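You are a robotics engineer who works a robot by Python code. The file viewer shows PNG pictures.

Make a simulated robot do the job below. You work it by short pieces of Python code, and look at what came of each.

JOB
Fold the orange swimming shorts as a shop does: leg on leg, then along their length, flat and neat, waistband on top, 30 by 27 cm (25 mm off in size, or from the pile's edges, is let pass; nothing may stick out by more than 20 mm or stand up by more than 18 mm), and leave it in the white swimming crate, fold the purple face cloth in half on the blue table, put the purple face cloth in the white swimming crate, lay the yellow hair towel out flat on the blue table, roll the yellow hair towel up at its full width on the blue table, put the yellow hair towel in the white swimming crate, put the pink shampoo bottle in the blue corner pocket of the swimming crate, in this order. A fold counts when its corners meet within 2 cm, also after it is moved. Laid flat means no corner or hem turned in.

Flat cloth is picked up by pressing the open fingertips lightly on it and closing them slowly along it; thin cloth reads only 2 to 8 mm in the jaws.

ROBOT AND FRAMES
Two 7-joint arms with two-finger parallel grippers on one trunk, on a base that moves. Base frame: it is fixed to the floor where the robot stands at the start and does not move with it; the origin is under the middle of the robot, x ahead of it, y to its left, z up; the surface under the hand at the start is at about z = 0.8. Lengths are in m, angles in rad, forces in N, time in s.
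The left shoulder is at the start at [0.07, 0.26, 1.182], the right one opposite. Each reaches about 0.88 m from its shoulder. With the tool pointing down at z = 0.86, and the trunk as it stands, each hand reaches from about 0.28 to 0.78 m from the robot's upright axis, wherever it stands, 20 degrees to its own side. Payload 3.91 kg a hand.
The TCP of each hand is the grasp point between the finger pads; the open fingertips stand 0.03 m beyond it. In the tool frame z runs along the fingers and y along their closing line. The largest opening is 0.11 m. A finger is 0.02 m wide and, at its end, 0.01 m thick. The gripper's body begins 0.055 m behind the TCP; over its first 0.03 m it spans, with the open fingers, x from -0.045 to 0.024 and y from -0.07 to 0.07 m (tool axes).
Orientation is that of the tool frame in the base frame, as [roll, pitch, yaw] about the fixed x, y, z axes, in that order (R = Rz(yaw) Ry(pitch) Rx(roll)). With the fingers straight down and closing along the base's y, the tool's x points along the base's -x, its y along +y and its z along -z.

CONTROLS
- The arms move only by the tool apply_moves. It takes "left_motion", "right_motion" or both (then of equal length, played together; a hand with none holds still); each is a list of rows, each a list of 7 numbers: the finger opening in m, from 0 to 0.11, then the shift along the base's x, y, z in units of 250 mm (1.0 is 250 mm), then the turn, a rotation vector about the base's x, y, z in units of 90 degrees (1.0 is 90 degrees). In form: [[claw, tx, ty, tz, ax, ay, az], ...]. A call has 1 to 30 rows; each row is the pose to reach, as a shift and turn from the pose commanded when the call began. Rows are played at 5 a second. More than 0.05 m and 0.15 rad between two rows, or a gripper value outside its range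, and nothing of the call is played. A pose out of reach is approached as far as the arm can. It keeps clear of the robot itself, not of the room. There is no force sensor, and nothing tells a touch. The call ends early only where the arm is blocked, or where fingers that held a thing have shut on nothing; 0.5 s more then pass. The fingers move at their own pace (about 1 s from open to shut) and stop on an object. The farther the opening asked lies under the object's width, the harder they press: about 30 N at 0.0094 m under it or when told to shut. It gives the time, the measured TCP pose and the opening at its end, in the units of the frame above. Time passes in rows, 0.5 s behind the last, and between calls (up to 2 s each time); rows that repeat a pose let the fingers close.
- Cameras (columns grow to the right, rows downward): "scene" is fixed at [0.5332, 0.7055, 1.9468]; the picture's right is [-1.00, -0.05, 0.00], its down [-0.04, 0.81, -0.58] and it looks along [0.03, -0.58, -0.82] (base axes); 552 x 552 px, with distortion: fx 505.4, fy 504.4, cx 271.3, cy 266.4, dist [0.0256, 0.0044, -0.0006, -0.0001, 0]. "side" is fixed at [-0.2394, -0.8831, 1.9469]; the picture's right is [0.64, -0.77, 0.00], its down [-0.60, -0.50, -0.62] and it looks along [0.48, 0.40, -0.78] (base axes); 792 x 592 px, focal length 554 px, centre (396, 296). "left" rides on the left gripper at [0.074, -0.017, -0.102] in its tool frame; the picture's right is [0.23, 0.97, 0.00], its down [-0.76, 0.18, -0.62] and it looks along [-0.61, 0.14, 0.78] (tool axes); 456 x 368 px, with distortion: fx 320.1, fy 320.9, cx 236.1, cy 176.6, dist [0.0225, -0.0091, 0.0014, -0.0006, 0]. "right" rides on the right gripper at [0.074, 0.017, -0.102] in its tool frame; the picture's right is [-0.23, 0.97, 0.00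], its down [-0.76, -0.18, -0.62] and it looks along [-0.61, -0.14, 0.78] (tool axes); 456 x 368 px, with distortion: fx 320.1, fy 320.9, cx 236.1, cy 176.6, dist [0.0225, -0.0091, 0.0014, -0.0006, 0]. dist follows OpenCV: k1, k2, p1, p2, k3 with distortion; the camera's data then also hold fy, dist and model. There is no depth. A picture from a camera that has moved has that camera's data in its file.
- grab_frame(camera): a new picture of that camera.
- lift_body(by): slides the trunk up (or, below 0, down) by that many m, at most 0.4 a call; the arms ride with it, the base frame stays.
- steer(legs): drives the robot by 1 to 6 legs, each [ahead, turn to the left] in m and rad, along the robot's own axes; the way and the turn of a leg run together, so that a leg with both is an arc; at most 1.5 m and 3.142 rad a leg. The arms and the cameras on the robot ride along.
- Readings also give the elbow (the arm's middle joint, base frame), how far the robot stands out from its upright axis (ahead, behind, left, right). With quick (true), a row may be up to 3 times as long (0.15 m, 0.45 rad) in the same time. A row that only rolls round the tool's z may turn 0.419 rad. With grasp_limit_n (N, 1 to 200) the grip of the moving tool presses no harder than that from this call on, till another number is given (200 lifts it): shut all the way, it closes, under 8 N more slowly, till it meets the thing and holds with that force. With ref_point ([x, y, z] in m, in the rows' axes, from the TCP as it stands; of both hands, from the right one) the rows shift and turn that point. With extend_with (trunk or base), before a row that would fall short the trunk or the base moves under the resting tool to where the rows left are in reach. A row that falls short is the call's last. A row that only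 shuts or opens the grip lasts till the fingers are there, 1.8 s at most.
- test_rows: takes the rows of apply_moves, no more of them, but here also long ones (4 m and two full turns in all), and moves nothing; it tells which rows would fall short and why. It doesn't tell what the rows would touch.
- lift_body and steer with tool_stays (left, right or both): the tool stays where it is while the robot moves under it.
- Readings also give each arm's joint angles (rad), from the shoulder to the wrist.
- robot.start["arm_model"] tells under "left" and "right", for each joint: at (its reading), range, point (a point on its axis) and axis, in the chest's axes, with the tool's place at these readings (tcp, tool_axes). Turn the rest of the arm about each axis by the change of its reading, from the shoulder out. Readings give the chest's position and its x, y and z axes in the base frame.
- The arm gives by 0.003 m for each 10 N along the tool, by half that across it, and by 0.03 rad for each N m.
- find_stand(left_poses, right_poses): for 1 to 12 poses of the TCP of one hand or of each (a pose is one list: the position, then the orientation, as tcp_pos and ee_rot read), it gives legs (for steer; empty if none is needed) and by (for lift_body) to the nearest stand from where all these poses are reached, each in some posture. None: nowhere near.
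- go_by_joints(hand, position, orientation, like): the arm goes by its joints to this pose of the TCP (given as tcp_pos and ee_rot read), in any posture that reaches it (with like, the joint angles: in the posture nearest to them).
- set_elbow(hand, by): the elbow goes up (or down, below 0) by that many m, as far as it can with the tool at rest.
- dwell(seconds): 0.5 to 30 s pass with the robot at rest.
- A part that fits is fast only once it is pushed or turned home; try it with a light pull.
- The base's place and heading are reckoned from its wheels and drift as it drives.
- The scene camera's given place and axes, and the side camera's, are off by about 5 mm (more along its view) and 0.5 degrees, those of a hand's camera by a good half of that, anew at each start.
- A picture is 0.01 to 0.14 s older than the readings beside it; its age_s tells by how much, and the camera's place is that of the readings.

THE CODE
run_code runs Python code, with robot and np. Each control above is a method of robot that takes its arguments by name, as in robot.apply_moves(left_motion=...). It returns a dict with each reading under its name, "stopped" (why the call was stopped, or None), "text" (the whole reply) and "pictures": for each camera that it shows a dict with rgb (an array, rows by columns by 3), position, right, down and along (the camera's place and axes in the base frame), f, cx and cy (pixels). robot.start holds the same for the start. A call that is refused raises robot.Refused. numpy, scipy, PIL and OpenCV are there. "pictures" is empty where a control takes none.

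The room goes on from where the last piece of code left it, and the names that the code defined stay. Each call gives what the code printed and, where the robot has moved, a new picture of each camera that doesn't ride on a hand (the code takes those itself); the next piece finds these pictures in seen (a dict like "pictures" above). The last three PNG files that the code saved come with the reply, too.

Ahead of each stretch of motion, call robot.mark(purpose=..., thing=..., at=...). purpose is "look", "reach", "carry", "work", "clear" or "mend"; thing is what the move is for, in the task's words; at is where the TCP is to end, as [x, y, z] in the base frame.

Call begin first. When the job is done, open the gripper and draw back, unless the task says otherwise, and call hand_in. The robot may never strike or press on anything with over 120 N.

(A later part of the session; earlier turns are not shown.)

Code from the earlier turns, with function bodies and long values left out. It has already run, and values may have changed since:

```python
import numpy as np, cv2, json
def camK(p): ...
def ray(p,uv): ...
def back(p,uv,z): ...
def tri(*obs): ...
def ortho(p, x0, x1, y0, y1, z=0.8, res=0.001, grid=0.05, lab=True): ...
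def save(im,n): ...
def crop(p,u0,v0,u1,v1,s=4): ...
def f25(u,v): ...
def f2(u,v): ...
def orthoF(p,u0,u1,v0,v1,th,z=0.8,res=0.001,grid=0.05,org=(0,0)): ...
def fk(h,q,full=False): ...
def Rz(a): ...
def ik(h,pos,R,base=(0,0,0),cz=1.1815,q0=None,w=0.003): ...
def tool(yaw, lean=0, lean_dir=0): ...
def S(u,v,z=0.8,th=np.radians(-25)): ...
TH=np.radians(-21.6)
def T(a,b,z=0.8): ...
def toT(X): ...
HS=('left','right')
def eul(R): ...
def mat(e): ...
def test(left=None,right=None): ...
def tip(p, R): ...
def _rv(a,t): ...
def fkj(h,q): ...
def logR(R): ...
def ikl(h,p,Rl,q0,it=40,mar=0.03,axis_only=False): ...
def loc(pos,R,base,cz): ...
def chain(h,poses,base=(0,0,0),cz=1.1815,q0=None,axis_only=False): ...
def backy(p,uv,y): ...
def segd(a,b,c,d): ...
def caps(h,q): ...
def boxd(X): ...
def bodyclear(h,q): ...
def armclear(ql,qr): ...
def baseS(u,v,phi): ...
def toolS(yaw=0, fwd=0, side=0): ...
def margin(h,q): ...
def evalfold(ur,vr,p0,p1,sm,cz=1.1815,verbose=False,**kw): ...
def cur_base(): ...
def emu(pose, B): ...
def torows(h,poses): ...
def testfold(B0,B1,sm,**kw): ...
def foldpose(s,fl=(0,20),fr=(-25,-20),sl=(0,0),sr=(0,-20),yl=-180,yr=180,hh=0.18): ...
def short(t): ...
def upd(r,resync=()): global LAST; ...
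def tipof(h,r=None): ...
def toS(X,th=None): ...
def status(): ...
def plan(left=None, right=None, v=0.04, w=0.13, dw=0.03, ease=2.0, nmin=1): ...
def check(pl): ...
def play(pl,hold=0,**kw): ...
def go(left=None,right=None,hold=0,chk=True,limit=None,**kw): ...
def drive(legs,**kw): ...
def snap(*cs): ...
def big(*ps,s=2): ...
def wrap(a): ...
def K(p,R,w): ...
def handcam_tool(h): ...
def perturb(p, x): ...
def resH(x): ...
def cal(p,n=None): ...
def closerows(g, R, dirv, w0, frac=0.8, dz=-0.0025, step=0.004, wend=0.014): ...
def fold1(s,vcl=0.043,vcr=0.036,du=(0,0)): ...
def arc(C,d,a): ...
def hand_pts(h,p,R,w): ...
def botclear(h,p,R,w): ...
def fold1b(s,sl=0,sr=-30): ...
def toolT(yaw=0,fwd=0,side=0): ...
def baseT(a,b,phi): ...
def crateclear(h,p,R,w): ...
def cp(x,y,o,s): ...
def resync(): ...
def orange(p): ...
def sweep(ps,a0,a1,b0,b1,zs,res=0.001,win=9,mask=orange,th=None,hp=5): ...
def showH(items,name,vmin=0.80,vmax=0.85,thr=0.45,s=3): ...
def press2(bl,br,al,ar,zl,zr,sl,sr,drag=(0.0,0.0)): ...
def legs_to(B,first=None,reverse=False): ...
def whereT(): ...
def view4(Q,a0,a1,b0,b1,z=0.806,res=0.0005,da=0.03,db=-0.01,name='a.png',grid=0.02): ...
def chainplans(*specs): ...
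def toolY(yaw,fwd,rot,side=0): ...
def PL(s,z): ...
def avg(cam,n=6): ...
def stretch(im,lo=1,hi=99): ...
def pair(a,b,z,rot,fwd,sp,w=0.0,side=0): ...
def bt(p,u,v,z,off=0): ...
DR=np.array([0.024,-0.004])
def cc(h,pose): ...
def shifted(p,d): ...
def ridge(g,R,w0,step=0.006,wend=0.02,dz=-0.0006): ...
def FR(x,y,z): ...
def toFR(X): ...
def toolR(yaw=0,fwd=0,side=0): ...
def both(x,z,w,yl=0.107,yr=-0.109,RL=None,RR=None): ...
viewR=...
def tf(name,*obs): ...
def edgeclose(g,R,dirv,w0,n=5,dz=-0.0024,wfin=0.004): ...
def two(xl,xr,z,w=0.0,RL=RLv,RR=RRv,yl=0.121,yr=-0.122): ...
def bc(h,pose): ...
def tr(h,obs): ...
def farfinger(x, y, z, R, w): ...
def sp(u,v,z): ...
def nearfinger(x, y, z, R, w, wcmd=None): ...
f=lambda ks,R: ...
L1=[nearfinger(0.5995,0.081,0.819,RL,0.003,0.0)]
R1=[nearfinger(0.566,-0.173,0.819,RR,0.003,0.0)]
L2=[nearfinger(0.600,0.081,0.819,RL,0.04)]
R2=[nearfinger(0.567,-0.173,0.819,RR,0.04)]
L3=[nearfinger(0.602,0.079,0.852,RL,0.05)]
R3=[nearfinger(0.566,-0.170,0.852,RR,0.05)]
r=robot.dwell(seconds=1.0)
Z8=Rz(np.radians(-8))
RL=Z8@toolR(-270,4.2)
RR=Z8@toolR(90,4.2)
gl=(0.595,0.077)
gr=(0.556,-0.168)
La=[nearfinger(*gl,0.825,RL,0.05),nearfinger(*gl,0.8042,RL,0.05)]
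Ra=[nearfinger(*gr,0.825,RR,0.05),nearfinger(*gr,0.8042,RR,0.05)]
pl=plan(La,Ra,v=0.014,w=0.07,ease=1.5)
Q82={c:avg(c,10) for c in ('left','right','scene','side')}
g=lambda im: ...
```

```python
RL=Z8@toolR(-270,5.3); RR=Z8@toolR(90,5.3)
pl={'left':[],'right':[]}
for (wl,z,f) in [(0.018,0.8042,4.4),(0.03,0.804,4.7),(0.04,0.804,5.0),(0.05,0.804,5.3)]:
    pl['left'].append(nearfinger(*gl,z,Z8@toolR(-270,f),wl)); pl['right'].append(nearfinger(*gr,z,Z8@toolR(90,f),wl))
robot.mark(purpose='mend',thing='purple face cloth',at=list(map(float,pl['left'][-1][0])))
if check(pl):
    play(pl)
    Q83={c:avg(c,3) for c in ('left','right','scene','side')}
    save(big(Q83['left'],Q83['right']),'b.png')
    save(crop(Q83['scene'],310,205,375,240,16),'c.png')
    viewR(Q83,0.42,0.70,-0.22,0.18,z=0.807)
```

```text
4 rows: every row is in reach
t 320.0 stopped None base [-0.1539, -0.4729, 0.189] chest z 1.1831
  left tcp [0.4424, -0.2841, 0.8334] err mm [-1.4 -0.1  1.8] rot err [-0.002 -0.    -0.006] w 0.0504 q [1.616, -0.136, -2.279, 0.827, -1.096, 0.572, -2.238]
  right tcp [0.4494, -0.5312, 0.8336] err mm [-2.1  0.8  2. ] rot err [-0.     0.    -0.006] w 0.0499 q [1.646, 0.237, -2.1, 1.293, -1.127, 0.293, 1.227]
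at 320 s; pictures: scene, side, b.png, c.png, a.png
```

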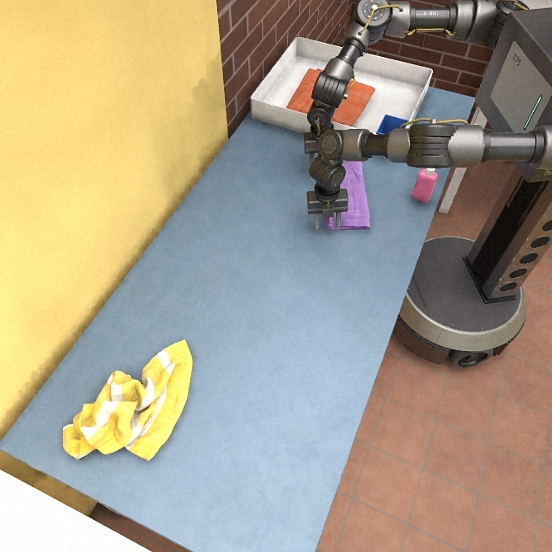

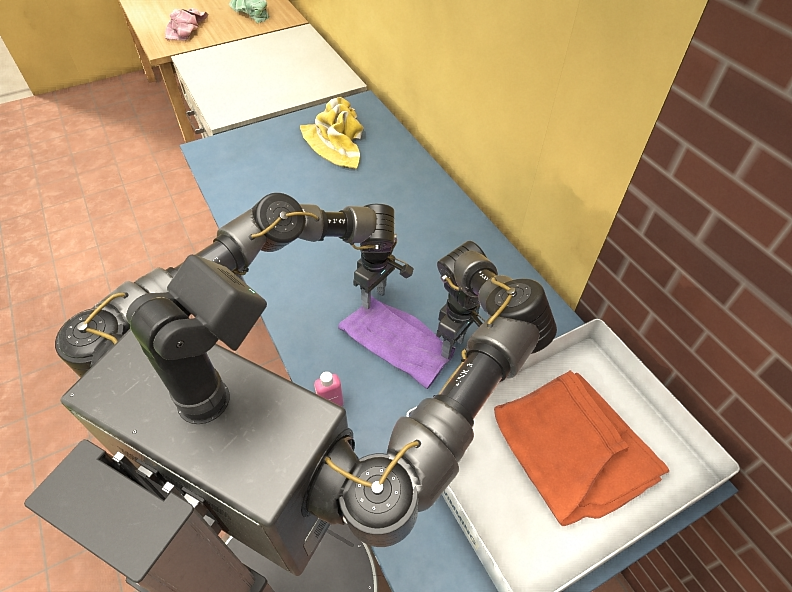

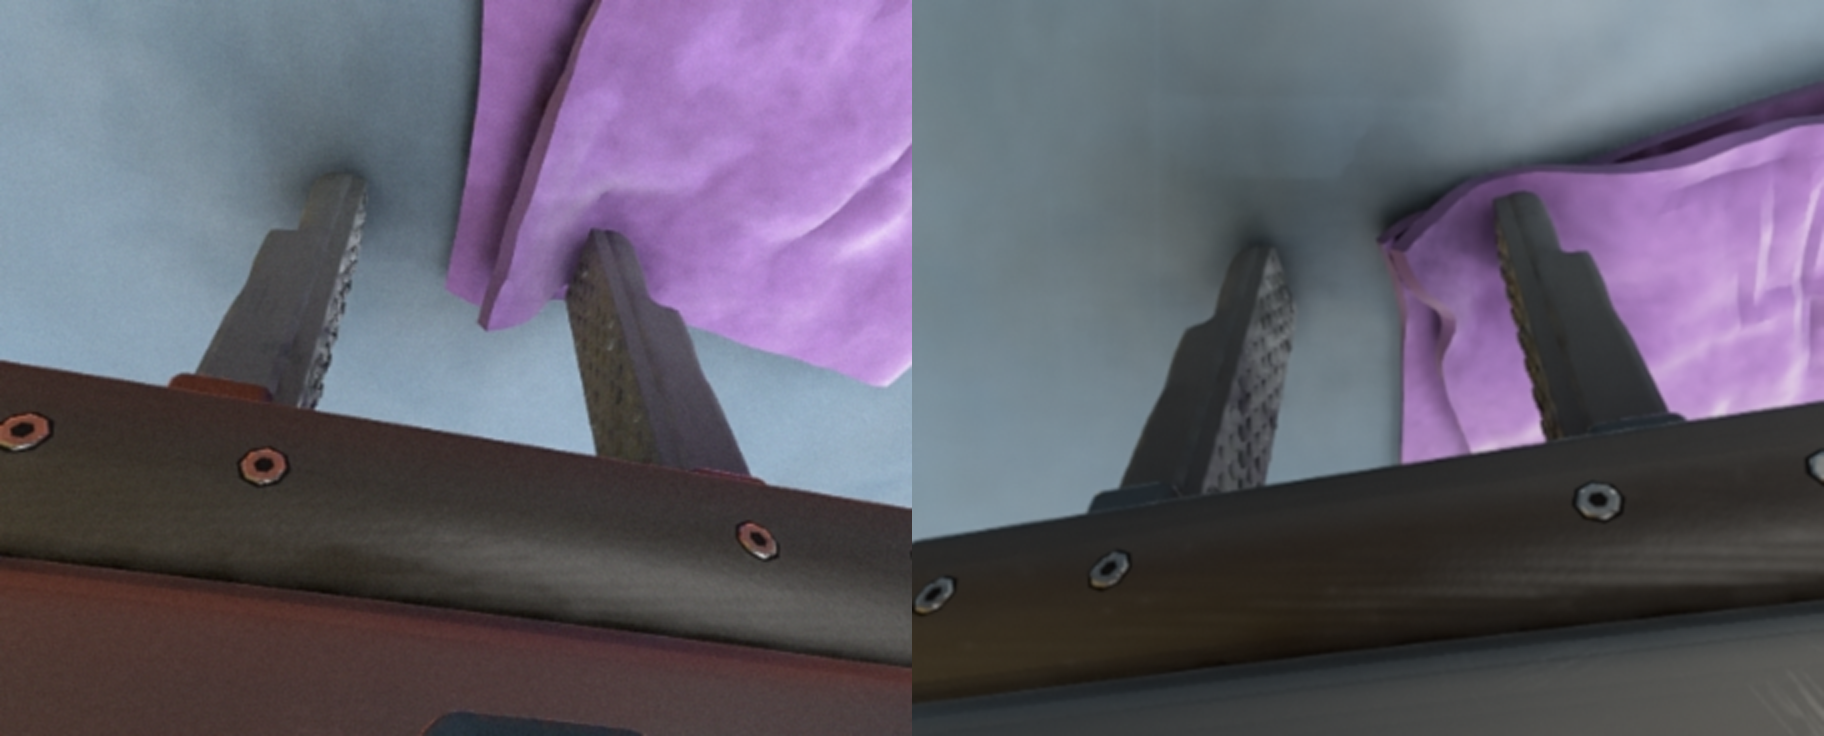

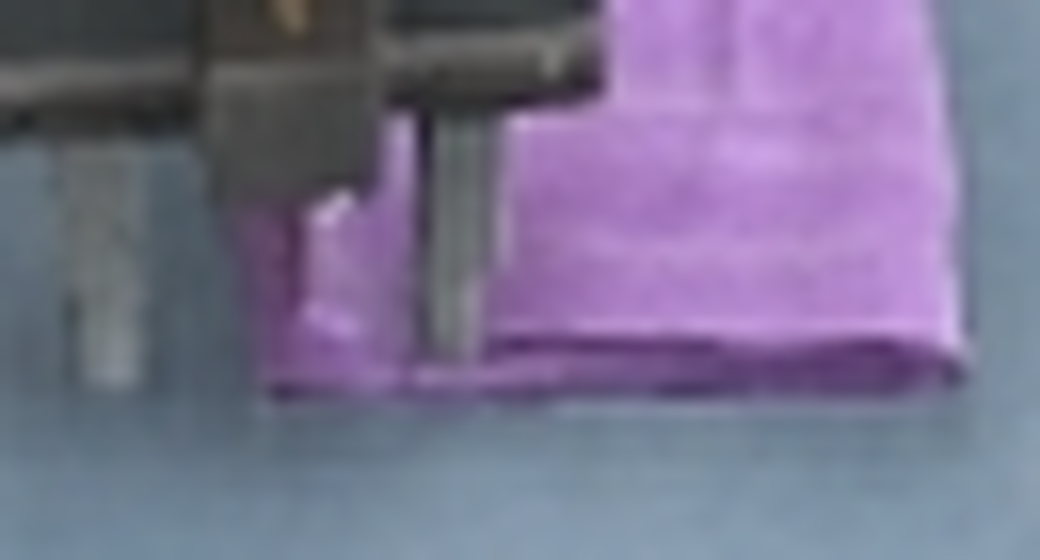

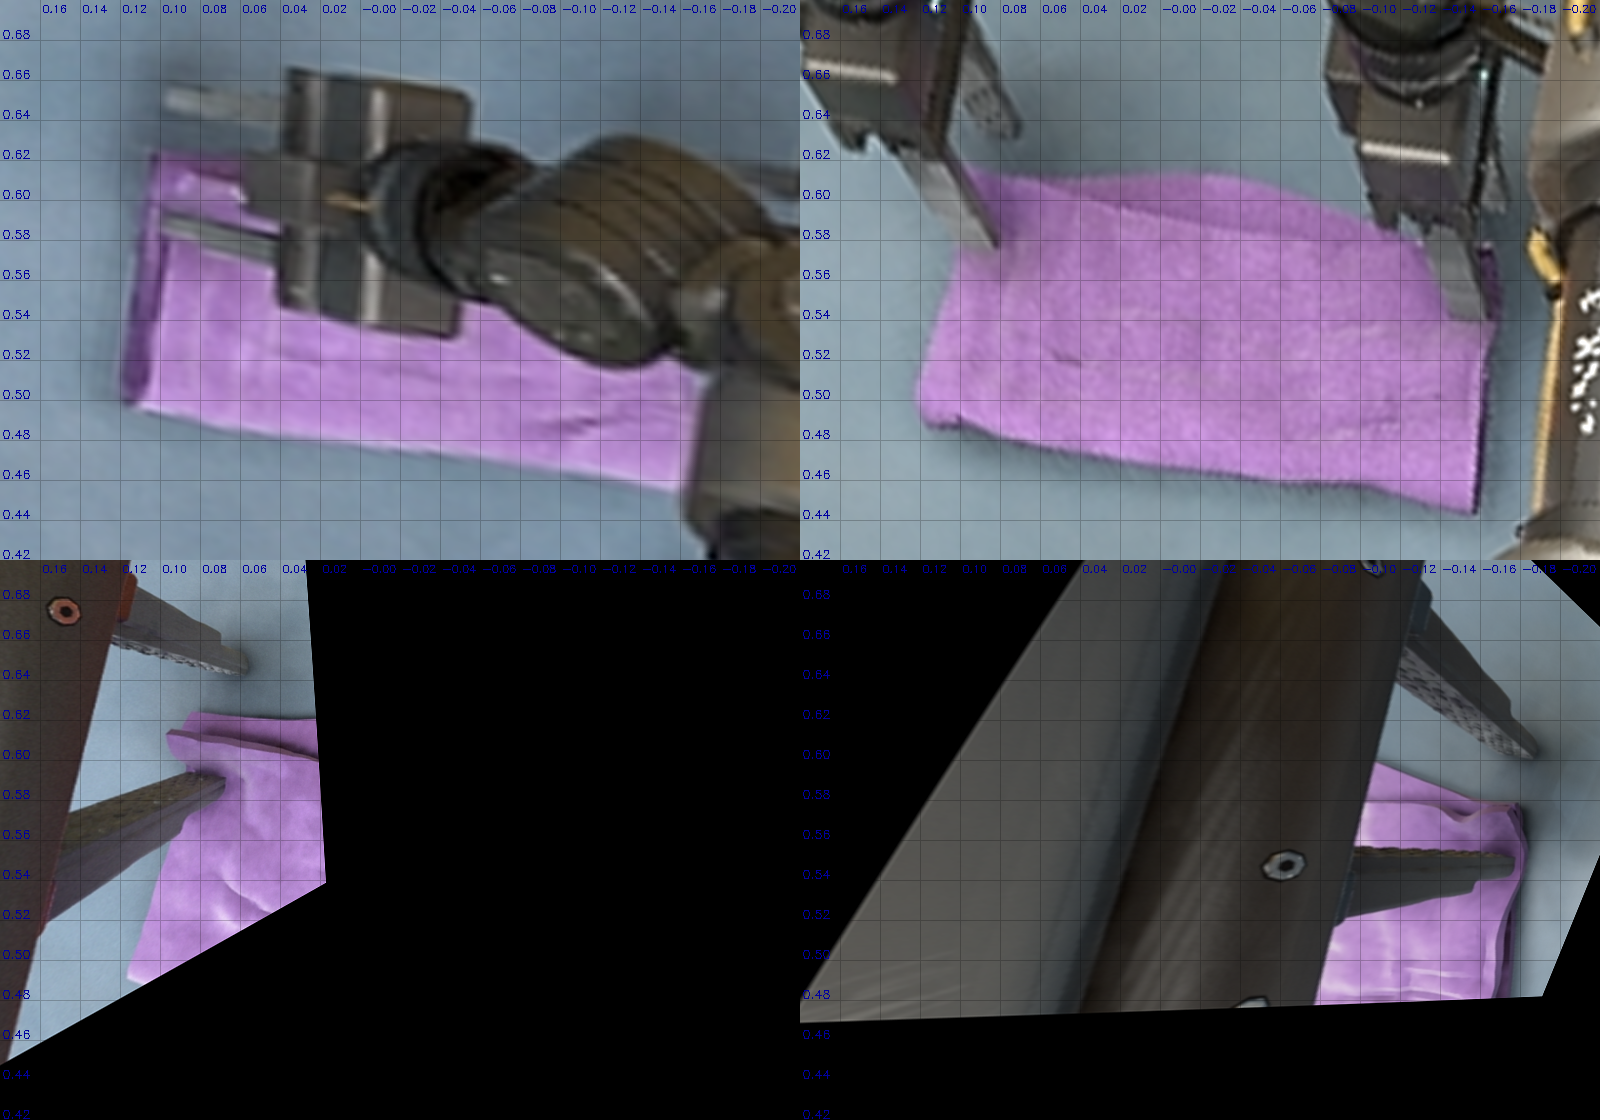

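```python
pl={'left':[],'right':[]}
gl=(0.5935,0.077); gr=(0.554,-0.168)
for (wl,c,z,f) in [(0.043,None,0.8038,6),(0.036,None,0.8036,7),(0.029,None,0.8034,8.5),(0.022,None,0.8032,10.5),(0.015,None,0.8032,12),(0.010,0.0,0.8038,12),(0.007,0.0,0.805,11)]:
    pl['left'].append(nearfinger(*gl,z,Z8@toolR(-270,f),wl,c)); pl['right'].append(nearfinger(*gr,z,Z8@toolR(90,f),wl,c))
robot.mark(purpose='reach',thing='purple face cloth',at=list(map(float,pl['left'][-1][0])))
if check(pl):
    play(pl)
    Q84={c:avg(c,4) for c in ('left','right')}
    save(np.hstack([g(crop(Q84['left'],170,30,310,200,6)),g(crop(Q84['right'],170,30,310,200,6))]),'b.png')
```

```text
7 rows: every row is in reach
t 321.9 stopped None base [-0.1539, -0.4728, 0.189] chest z 1.1829
  left tcp [0.4242, -0.2858, 0.8348] err mm [ 0.5 -0.5  1. ] rot err [ 0.003 -0.    -0.004] w 0.0083 q [1.614, -0.169, -2.327, 0.791, -1.15, 0.695, -2.271]
  right tcp [0.4307, -0.5324, 0.8355] err mm [-0.2  1.   1.7] rot err [-0.     0.002 -0.006] w 0.0073 q [1.641, 0.232, -2.087, 1.283, -1.175, 0.384, 1.208]
at 322 s; pictures: scene, side, b.png
```

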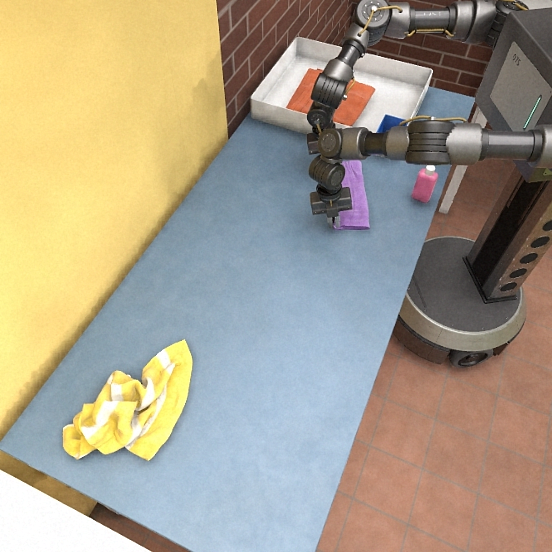

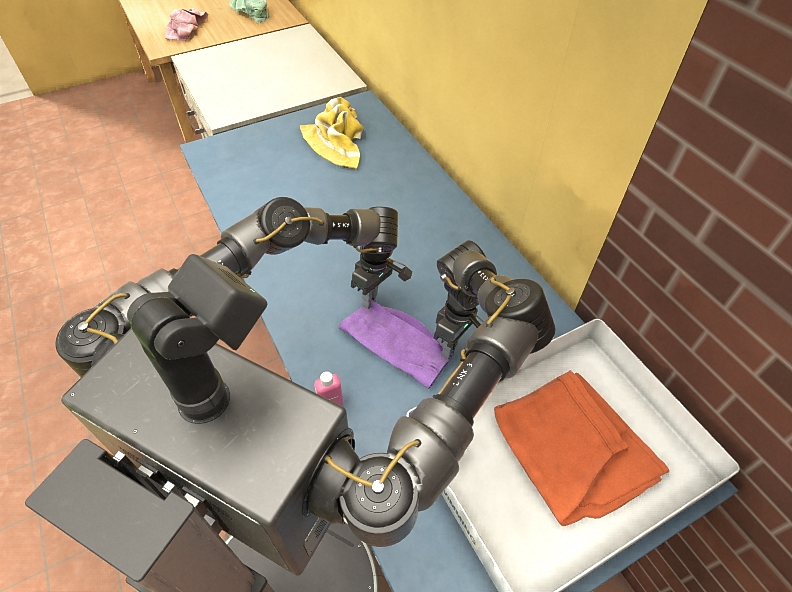

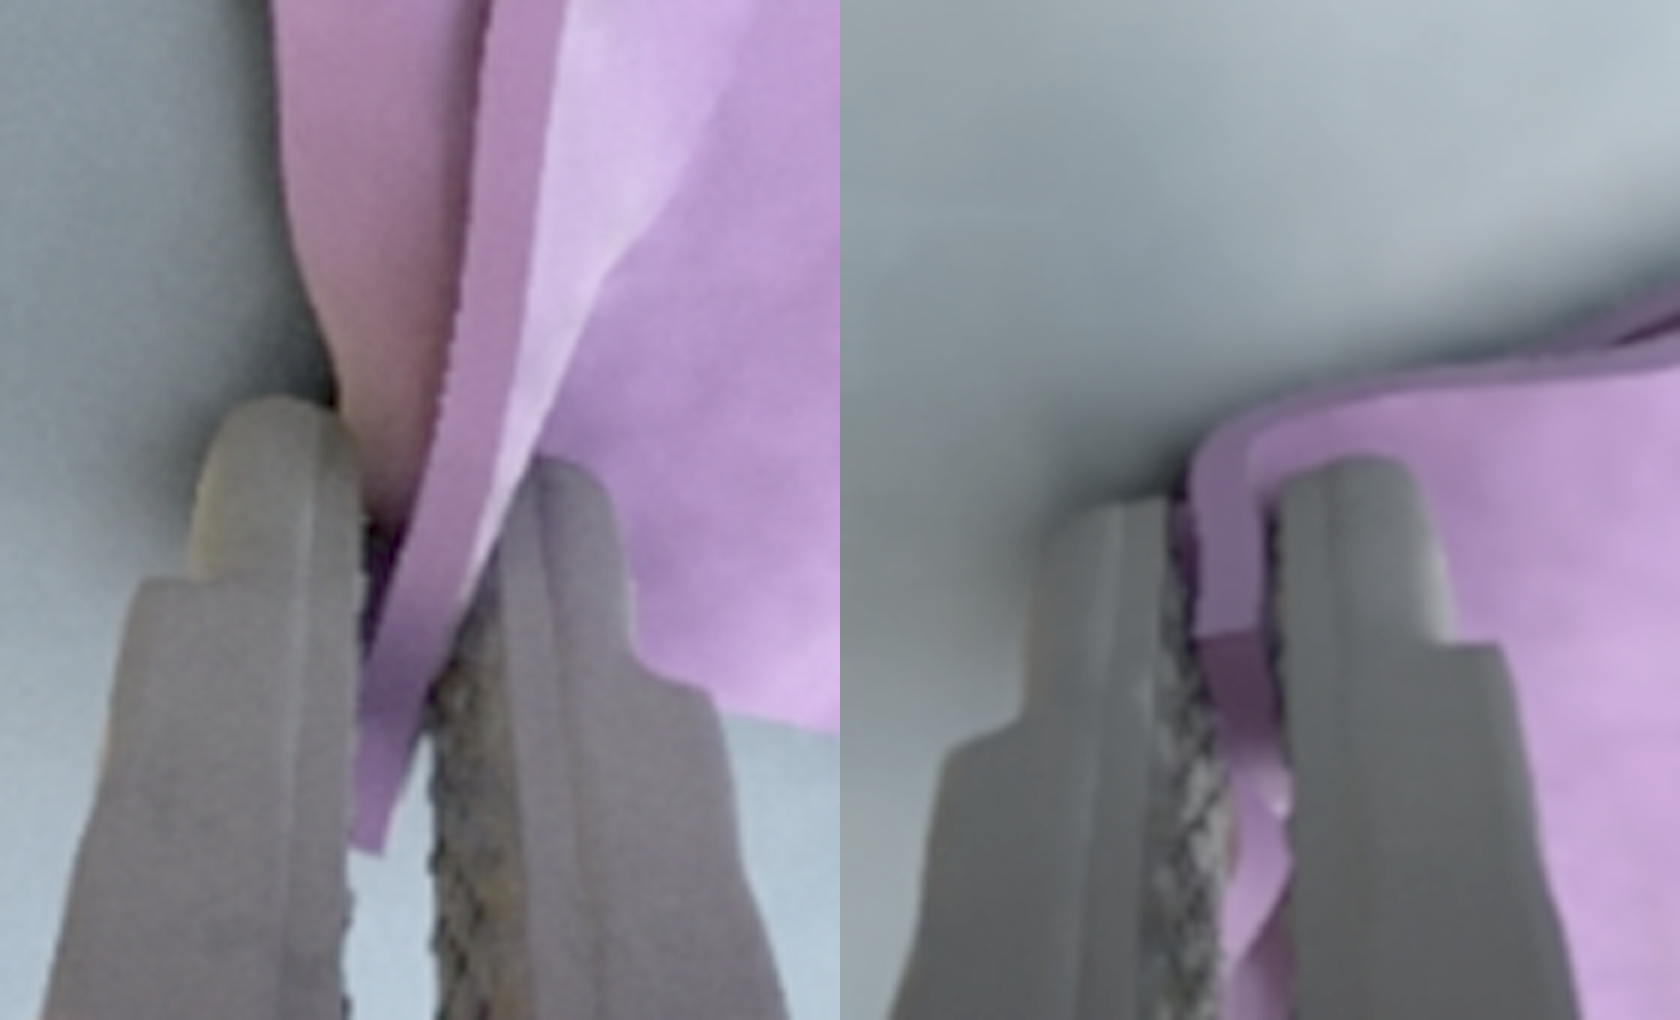

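```python
def pairR(xc,yc,z,rot,fwd,sp,w=0.0):
    d=np.array([-np.sin(np.radians(rot)),np.cos(np.radians(rot))])*sp/2; Z=Rz(np.radians(rot))
    return K(FR(xc+d[0],yc+d[1],z),Z@toolR(-270,fwd),w),K(FR(xc-d[0],yc-d[1],z),Z@toolR(90,fwd),w)
ks=[pairR(0.568,-0.044,0.84,-9,8,0.247),pairR(0.53,-0.04,0.92,-7,4,0.246),pairR(0.51,-0.04,0.985,4,2,0.246),pairR(0.485,-0.04,1.045,22.3,0,0.246)]
L=[k[0] for k in ks]; R=[k[1] for k in ks]
print([bc('left',k) for k in L])
robot.mark(purpose='carry',thing='purple face cloth',at=list(map(float,L[-1][0])))
if go(L,R,v=0.025,w=0.08):
    Q85={c:avg(c,2) for c in ('left','right','scene','side')}
    save(big(Q85['left'],Q85['right']),'b.png')
    save(np.hstack([crop(Q85['scene'],280,60,460,260,4),crop(Q85['side'],300,220,500,420,4)]),'c.png')
```

```text
[0.194, 0.17, 0.174, 0.158]
15 rows: every row is in reach
t 325.5 stopped None base [-0.1539, -0.4728, 0.189] chest z 1.1831
  left tcp [0.2633, -0.3175, 1.0753] err mm [0.5 0.5 0.3] rot err [ 0.003  0.004 -0.002] w 0.0078 q [2.176, 0.202, -1.831, 1.972, -1.213, 0.497, -0.979]
  right tcp [0.3973, -0.5234, 1.0755] err mm [0.1 0.6 0.5] rot err [-0.003  0.     0.002] w 0.0063 q [2.201, 0.29, -2.075, 1.707, -1.19, 0.555, 0.984]
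at 326 s; pictures: scene, side, b.png, c.png
```

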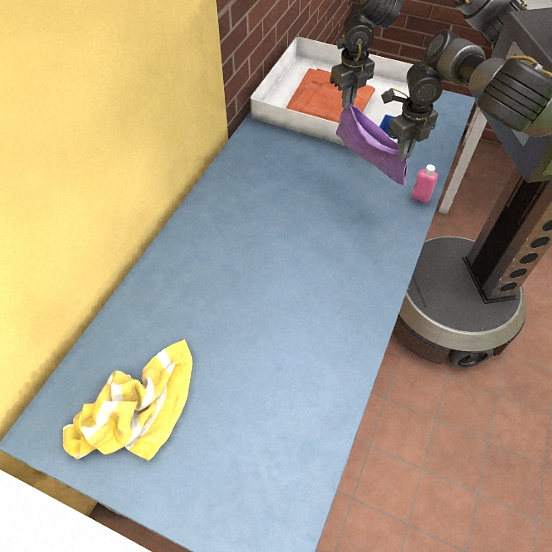

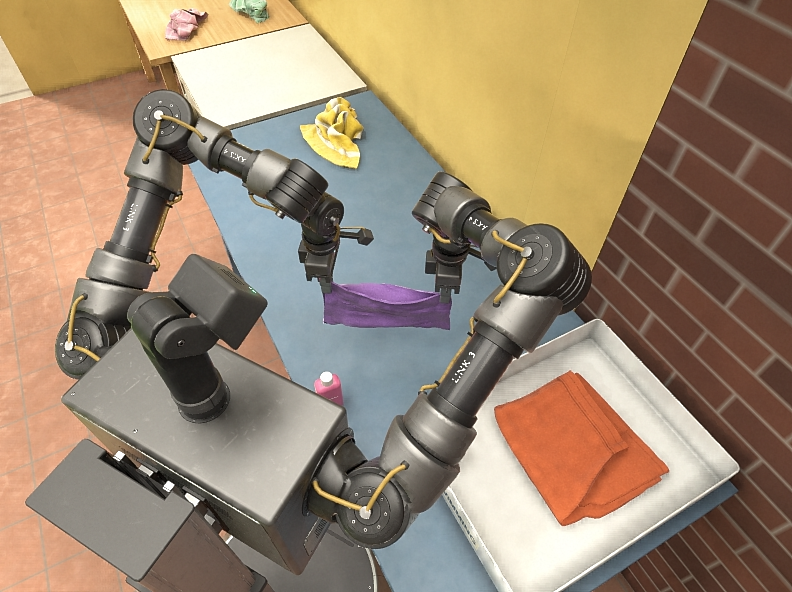

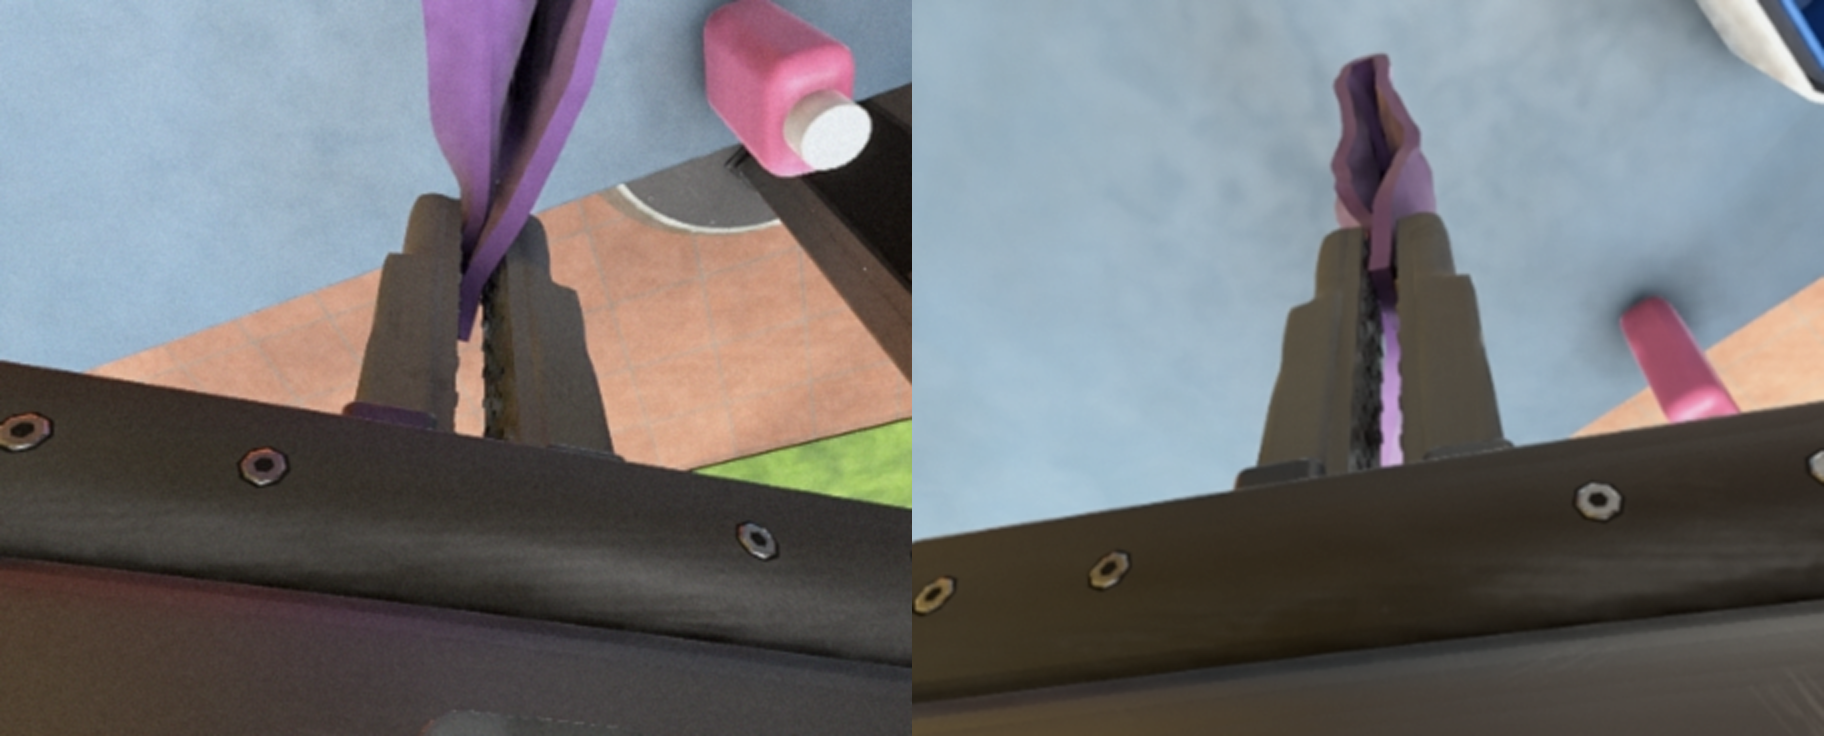

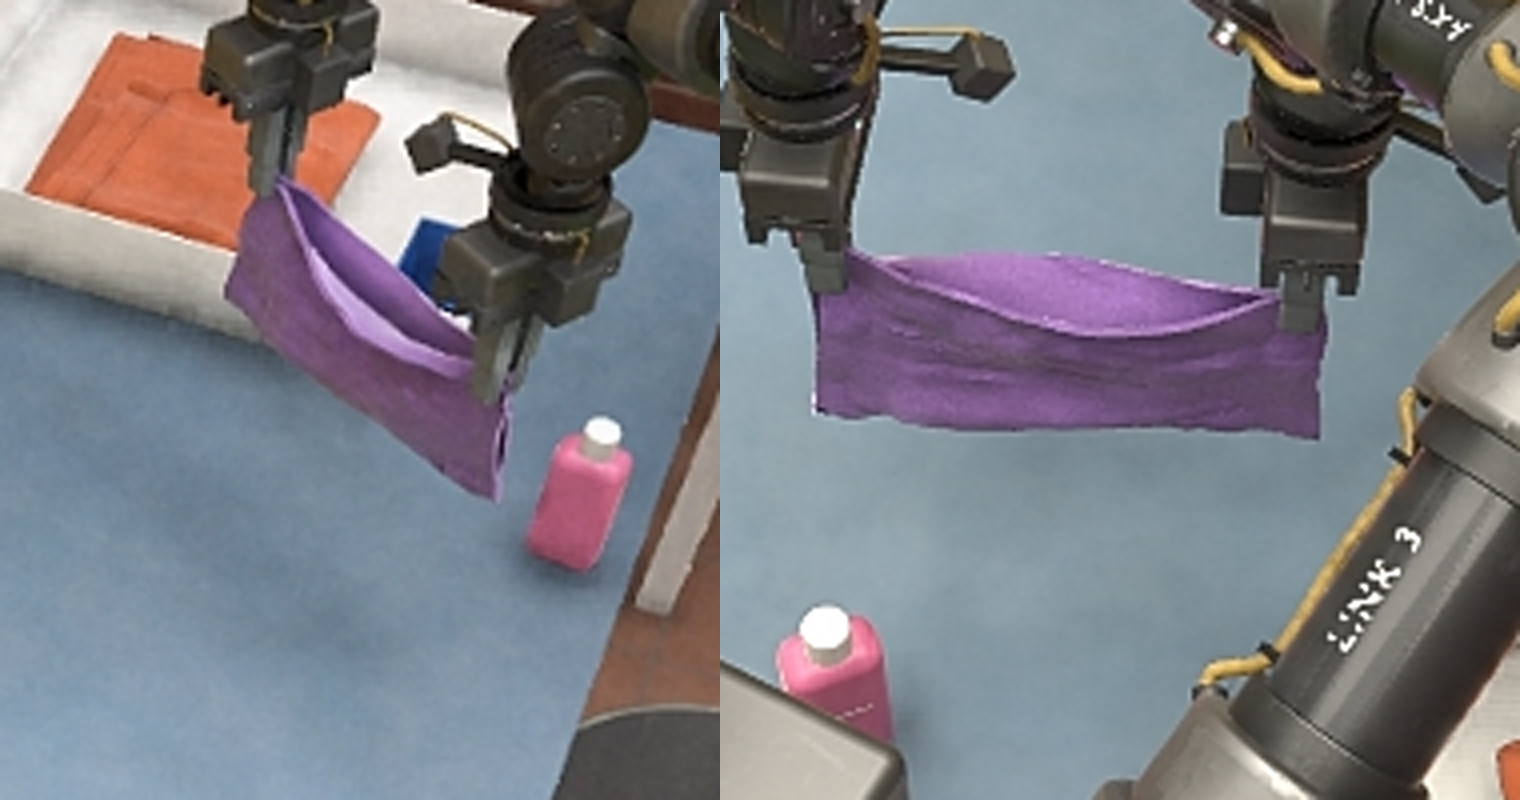

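```python
robot.mark(purpose='carry',thing='purple face cloth',at=list(map(float,T(0.46,-0.592,1.075))))
drive([[0,np.radians(-54.7)]]); whereT()
dx=Rz(cur_base()[2])@np.array([1.,0,0])
print({h:toT(tipof(h)).round(4) for h in HS})
Q86={c:avg(c,3) for c in ('left','right','scene','side')}
save(big(Q86['left'],Q86['right']),'b.png')
o=[orthoF(p,0.34,0.66,-0.92,-0.42,TH,z,0.0007,0.02) for z in (0.877,0.808) for p in (cal(Q86['left']),cal(Q86['right']))]
save(np.vstack([np.hstack(o[:2]),np.hstack(o[2:])]),'a.png')
```

```text
t 329.3 stopped None base [-0.1538, -0.4727, -0.779] chest z 1.1831
  left tcp [0.2106, -0.7287, 1.0746] err mm [0. 0. 0.] rot err [0. 0. 0.] w 0.0078 q [2.175, 0.204, -1.827, 1.981, -1.211, 0.487, -0.969]
  right tcp [0.1177, -0.9557, 1.0745] err mm [0. 0. 0.] rot err [0. 0. 0.] w 0.0063 q [2.197, 0.288, -2.073, 1.707, -1.192, 0.553, 0.991]
base in table frame [ 0.031 -0.496] -23.0
{'left': array([ 0.464, -0.6  ,  1.045]), 'right': array([ 0.461, -0.845,  1.044])}
at 329 s; pictures: scene, side, b.png, a.png
```

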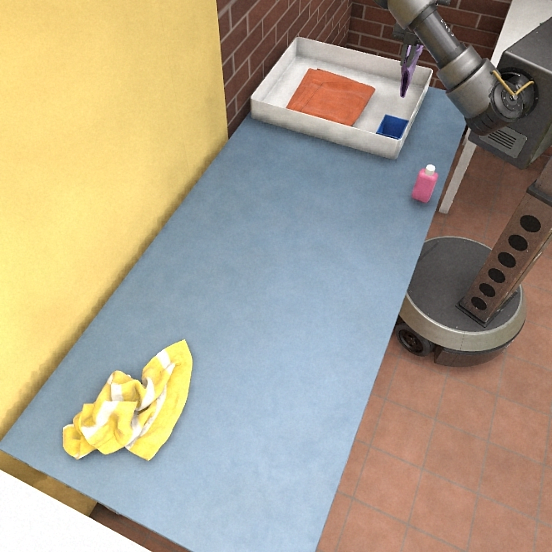

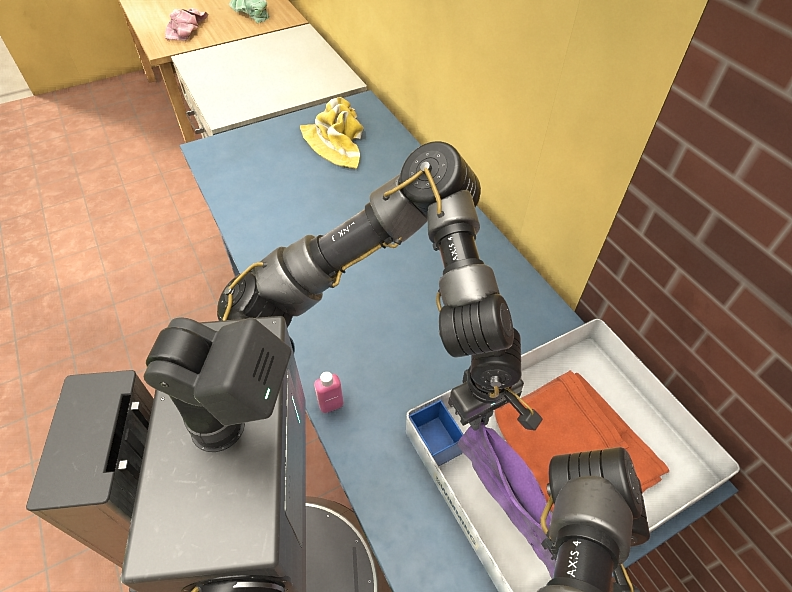

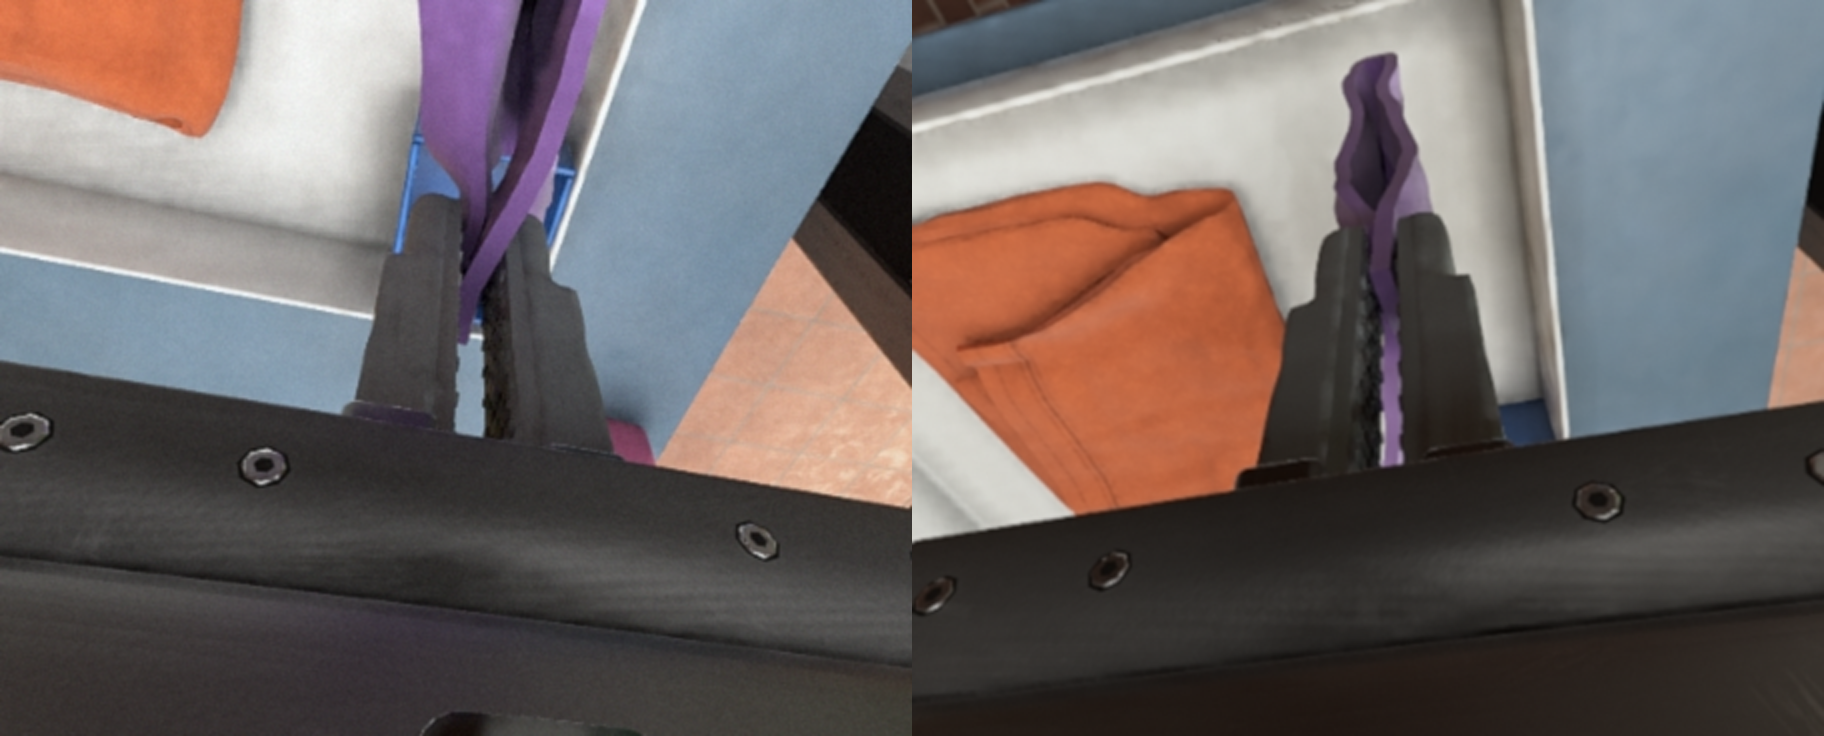

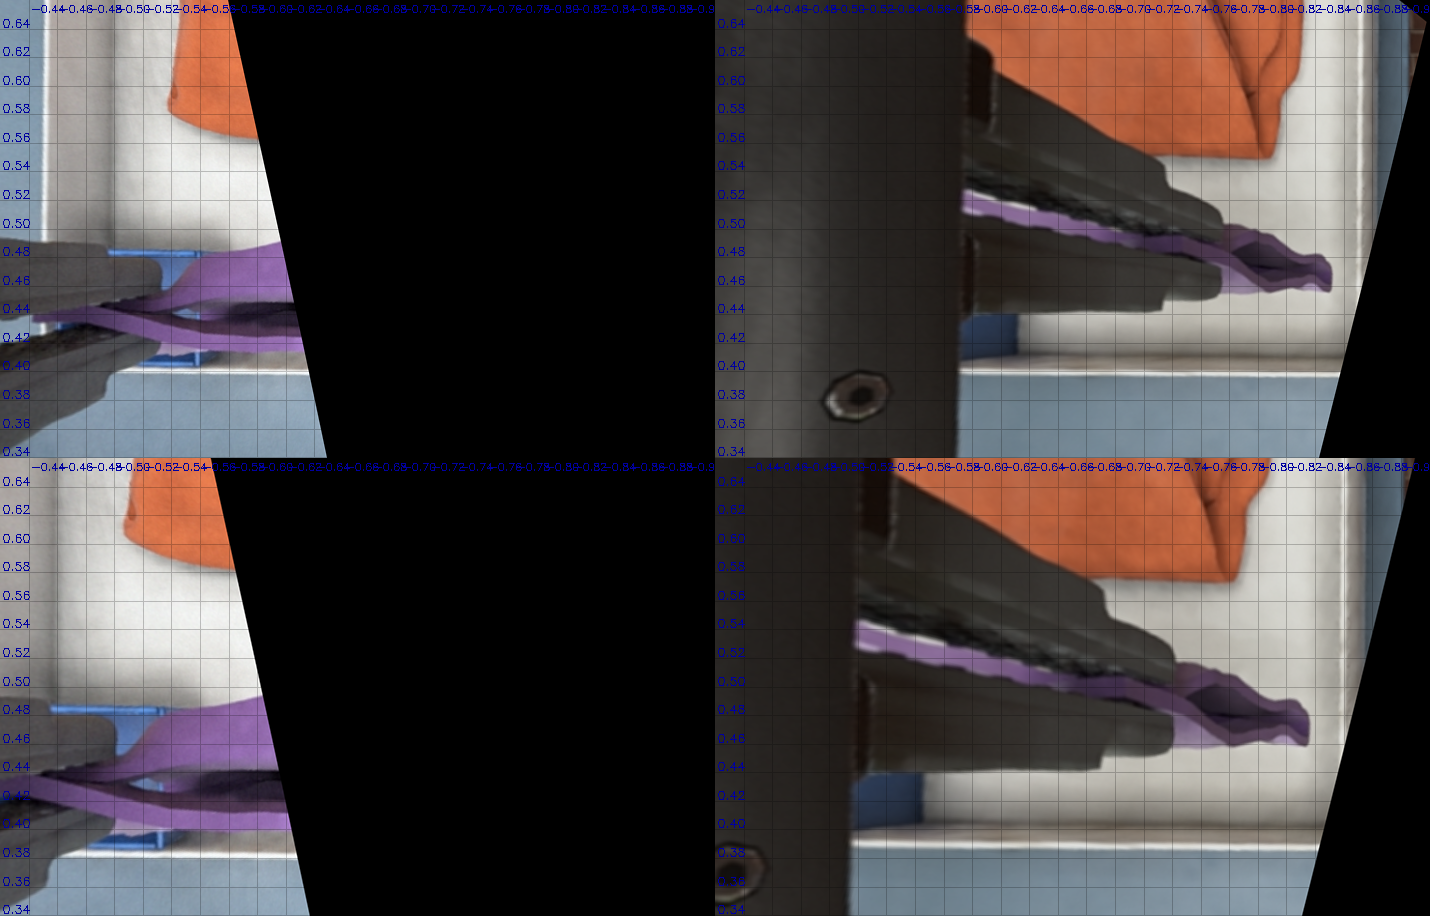

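```python
for z in (0.925,0.935,0.945):
    print(z,'R',bt(cal(Q86['right']),1375,58,z,912),'L',bt(cal(Q86['left']),545,215,z))
# side/scene triangulation of the fold ends before the turn
for nm,(us,vs),(ud,vd) in [('L',(280+497/4,60+500/4),(300+(817-720)/4,220+410/4)),('R',(280+226/4,60+296/4),(300+(1318-720)/4,220+437/4))]:
    X,e=tri((shifted(Q85['scene'],(0.024,-0.004)),[us-.5,vs-.5]),(shifted(Q85['side'],(0.024,-0.004)),[ud-.5,vd-.5]))
    B0=(-0.1539,-0.4728,0.189); Xr=(X-[B0[0],B0[1],0])@Rz(B0[2]); print(nm,toT(FR(*Xr)).round(4),np.round(e,4))
print(DR)
```

```text
0.925 R [ 0.462 -0.862] L [ 0.423 -0.555]
0.935 R [ 0.461 -0.864] L [ 0.425 -0.56 ]
0.945 R [ 0.46  -0.867] L [ 0.427 -0.565]
L [ 0.446 -0.577  0.943] [0.004 0.004]
R [ 0.471 -0.857  0.927] [0.006 0.006]
[ 0.024 -0.004]
at 329 s; pictures: none, as the robot has not moved
```

```python
def pT(a,z,fwd,w=0.0,bl=-0.595,br=-0.840,dl=0.0):
    return K(T(a+dl,bl,z),toolT(-270,fwd),w),K(T(a,br,z),toolT(90,fwd),w)
ks=[pT(0.44,0.99,0,dl=0.002),pT(0.429,0.935,0,dl=0.002),pT(0.452,0.900,2),pT(0.49,0.862,4,dl=-0.001),pT(0.522,0.828,5,dl=-0.003),pT(0.531,0.8115,4.5,dl=-0.003)]
L=[k[0] for k in ks]; R=[k[1] for k in ks]
print([(cc('left',l),cc('right',r),bc('left',l)) for l,r in ks])
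robot.mark(purpose='carry',thing='purple face cloth',at=list(map(float,L[-1][0])))
if go(L,R,v=0.02,w=0.08,ease=2.5):
    Q87={c:avg(c,3) for c in ('left','right','scene','side')}
    save(big(Q87['left'],Q87['right']),'b.png')
    save(np.hstack([crop(Q87['scene'],320,40,450,170,6),crop(Q87['side'],400,390,600,585,4)]),'c.png')
```

```text
[(0.114, 0.113, 0.255), (0.058, 0.058, 0.225), (0.032, 0.027, 0.221), (0.023, 0.016, 0.233), (0.027, 0.014, 0.247), (0.022, 0.013, 0.25)]
17 rows: every row is in reach
t 333.3 stopped None base [-0.1538, -0.4727, -0.779] chest z 1.185
  left tcp [0.2741, -0.7476, 0.8423] err mm [0.  0.9 0.9] rot err [-0.004 -0.001 -0.   ] w 0.0078 q [1.707, 0.199, -2.103, 1.688, -1.028, 0.148, -1.267]
  right tcp [0.1867, -0.977, 0.843] err mm [0.  0.4 1.6] rot err [-0.004 -0.001 -0.002] w 0.0065 q [1.691, 0.056, -2.217, 1.189, -1.068, 0.391, 0.771]
at 333 s; pictures: scene, side, b.png, c.png
```

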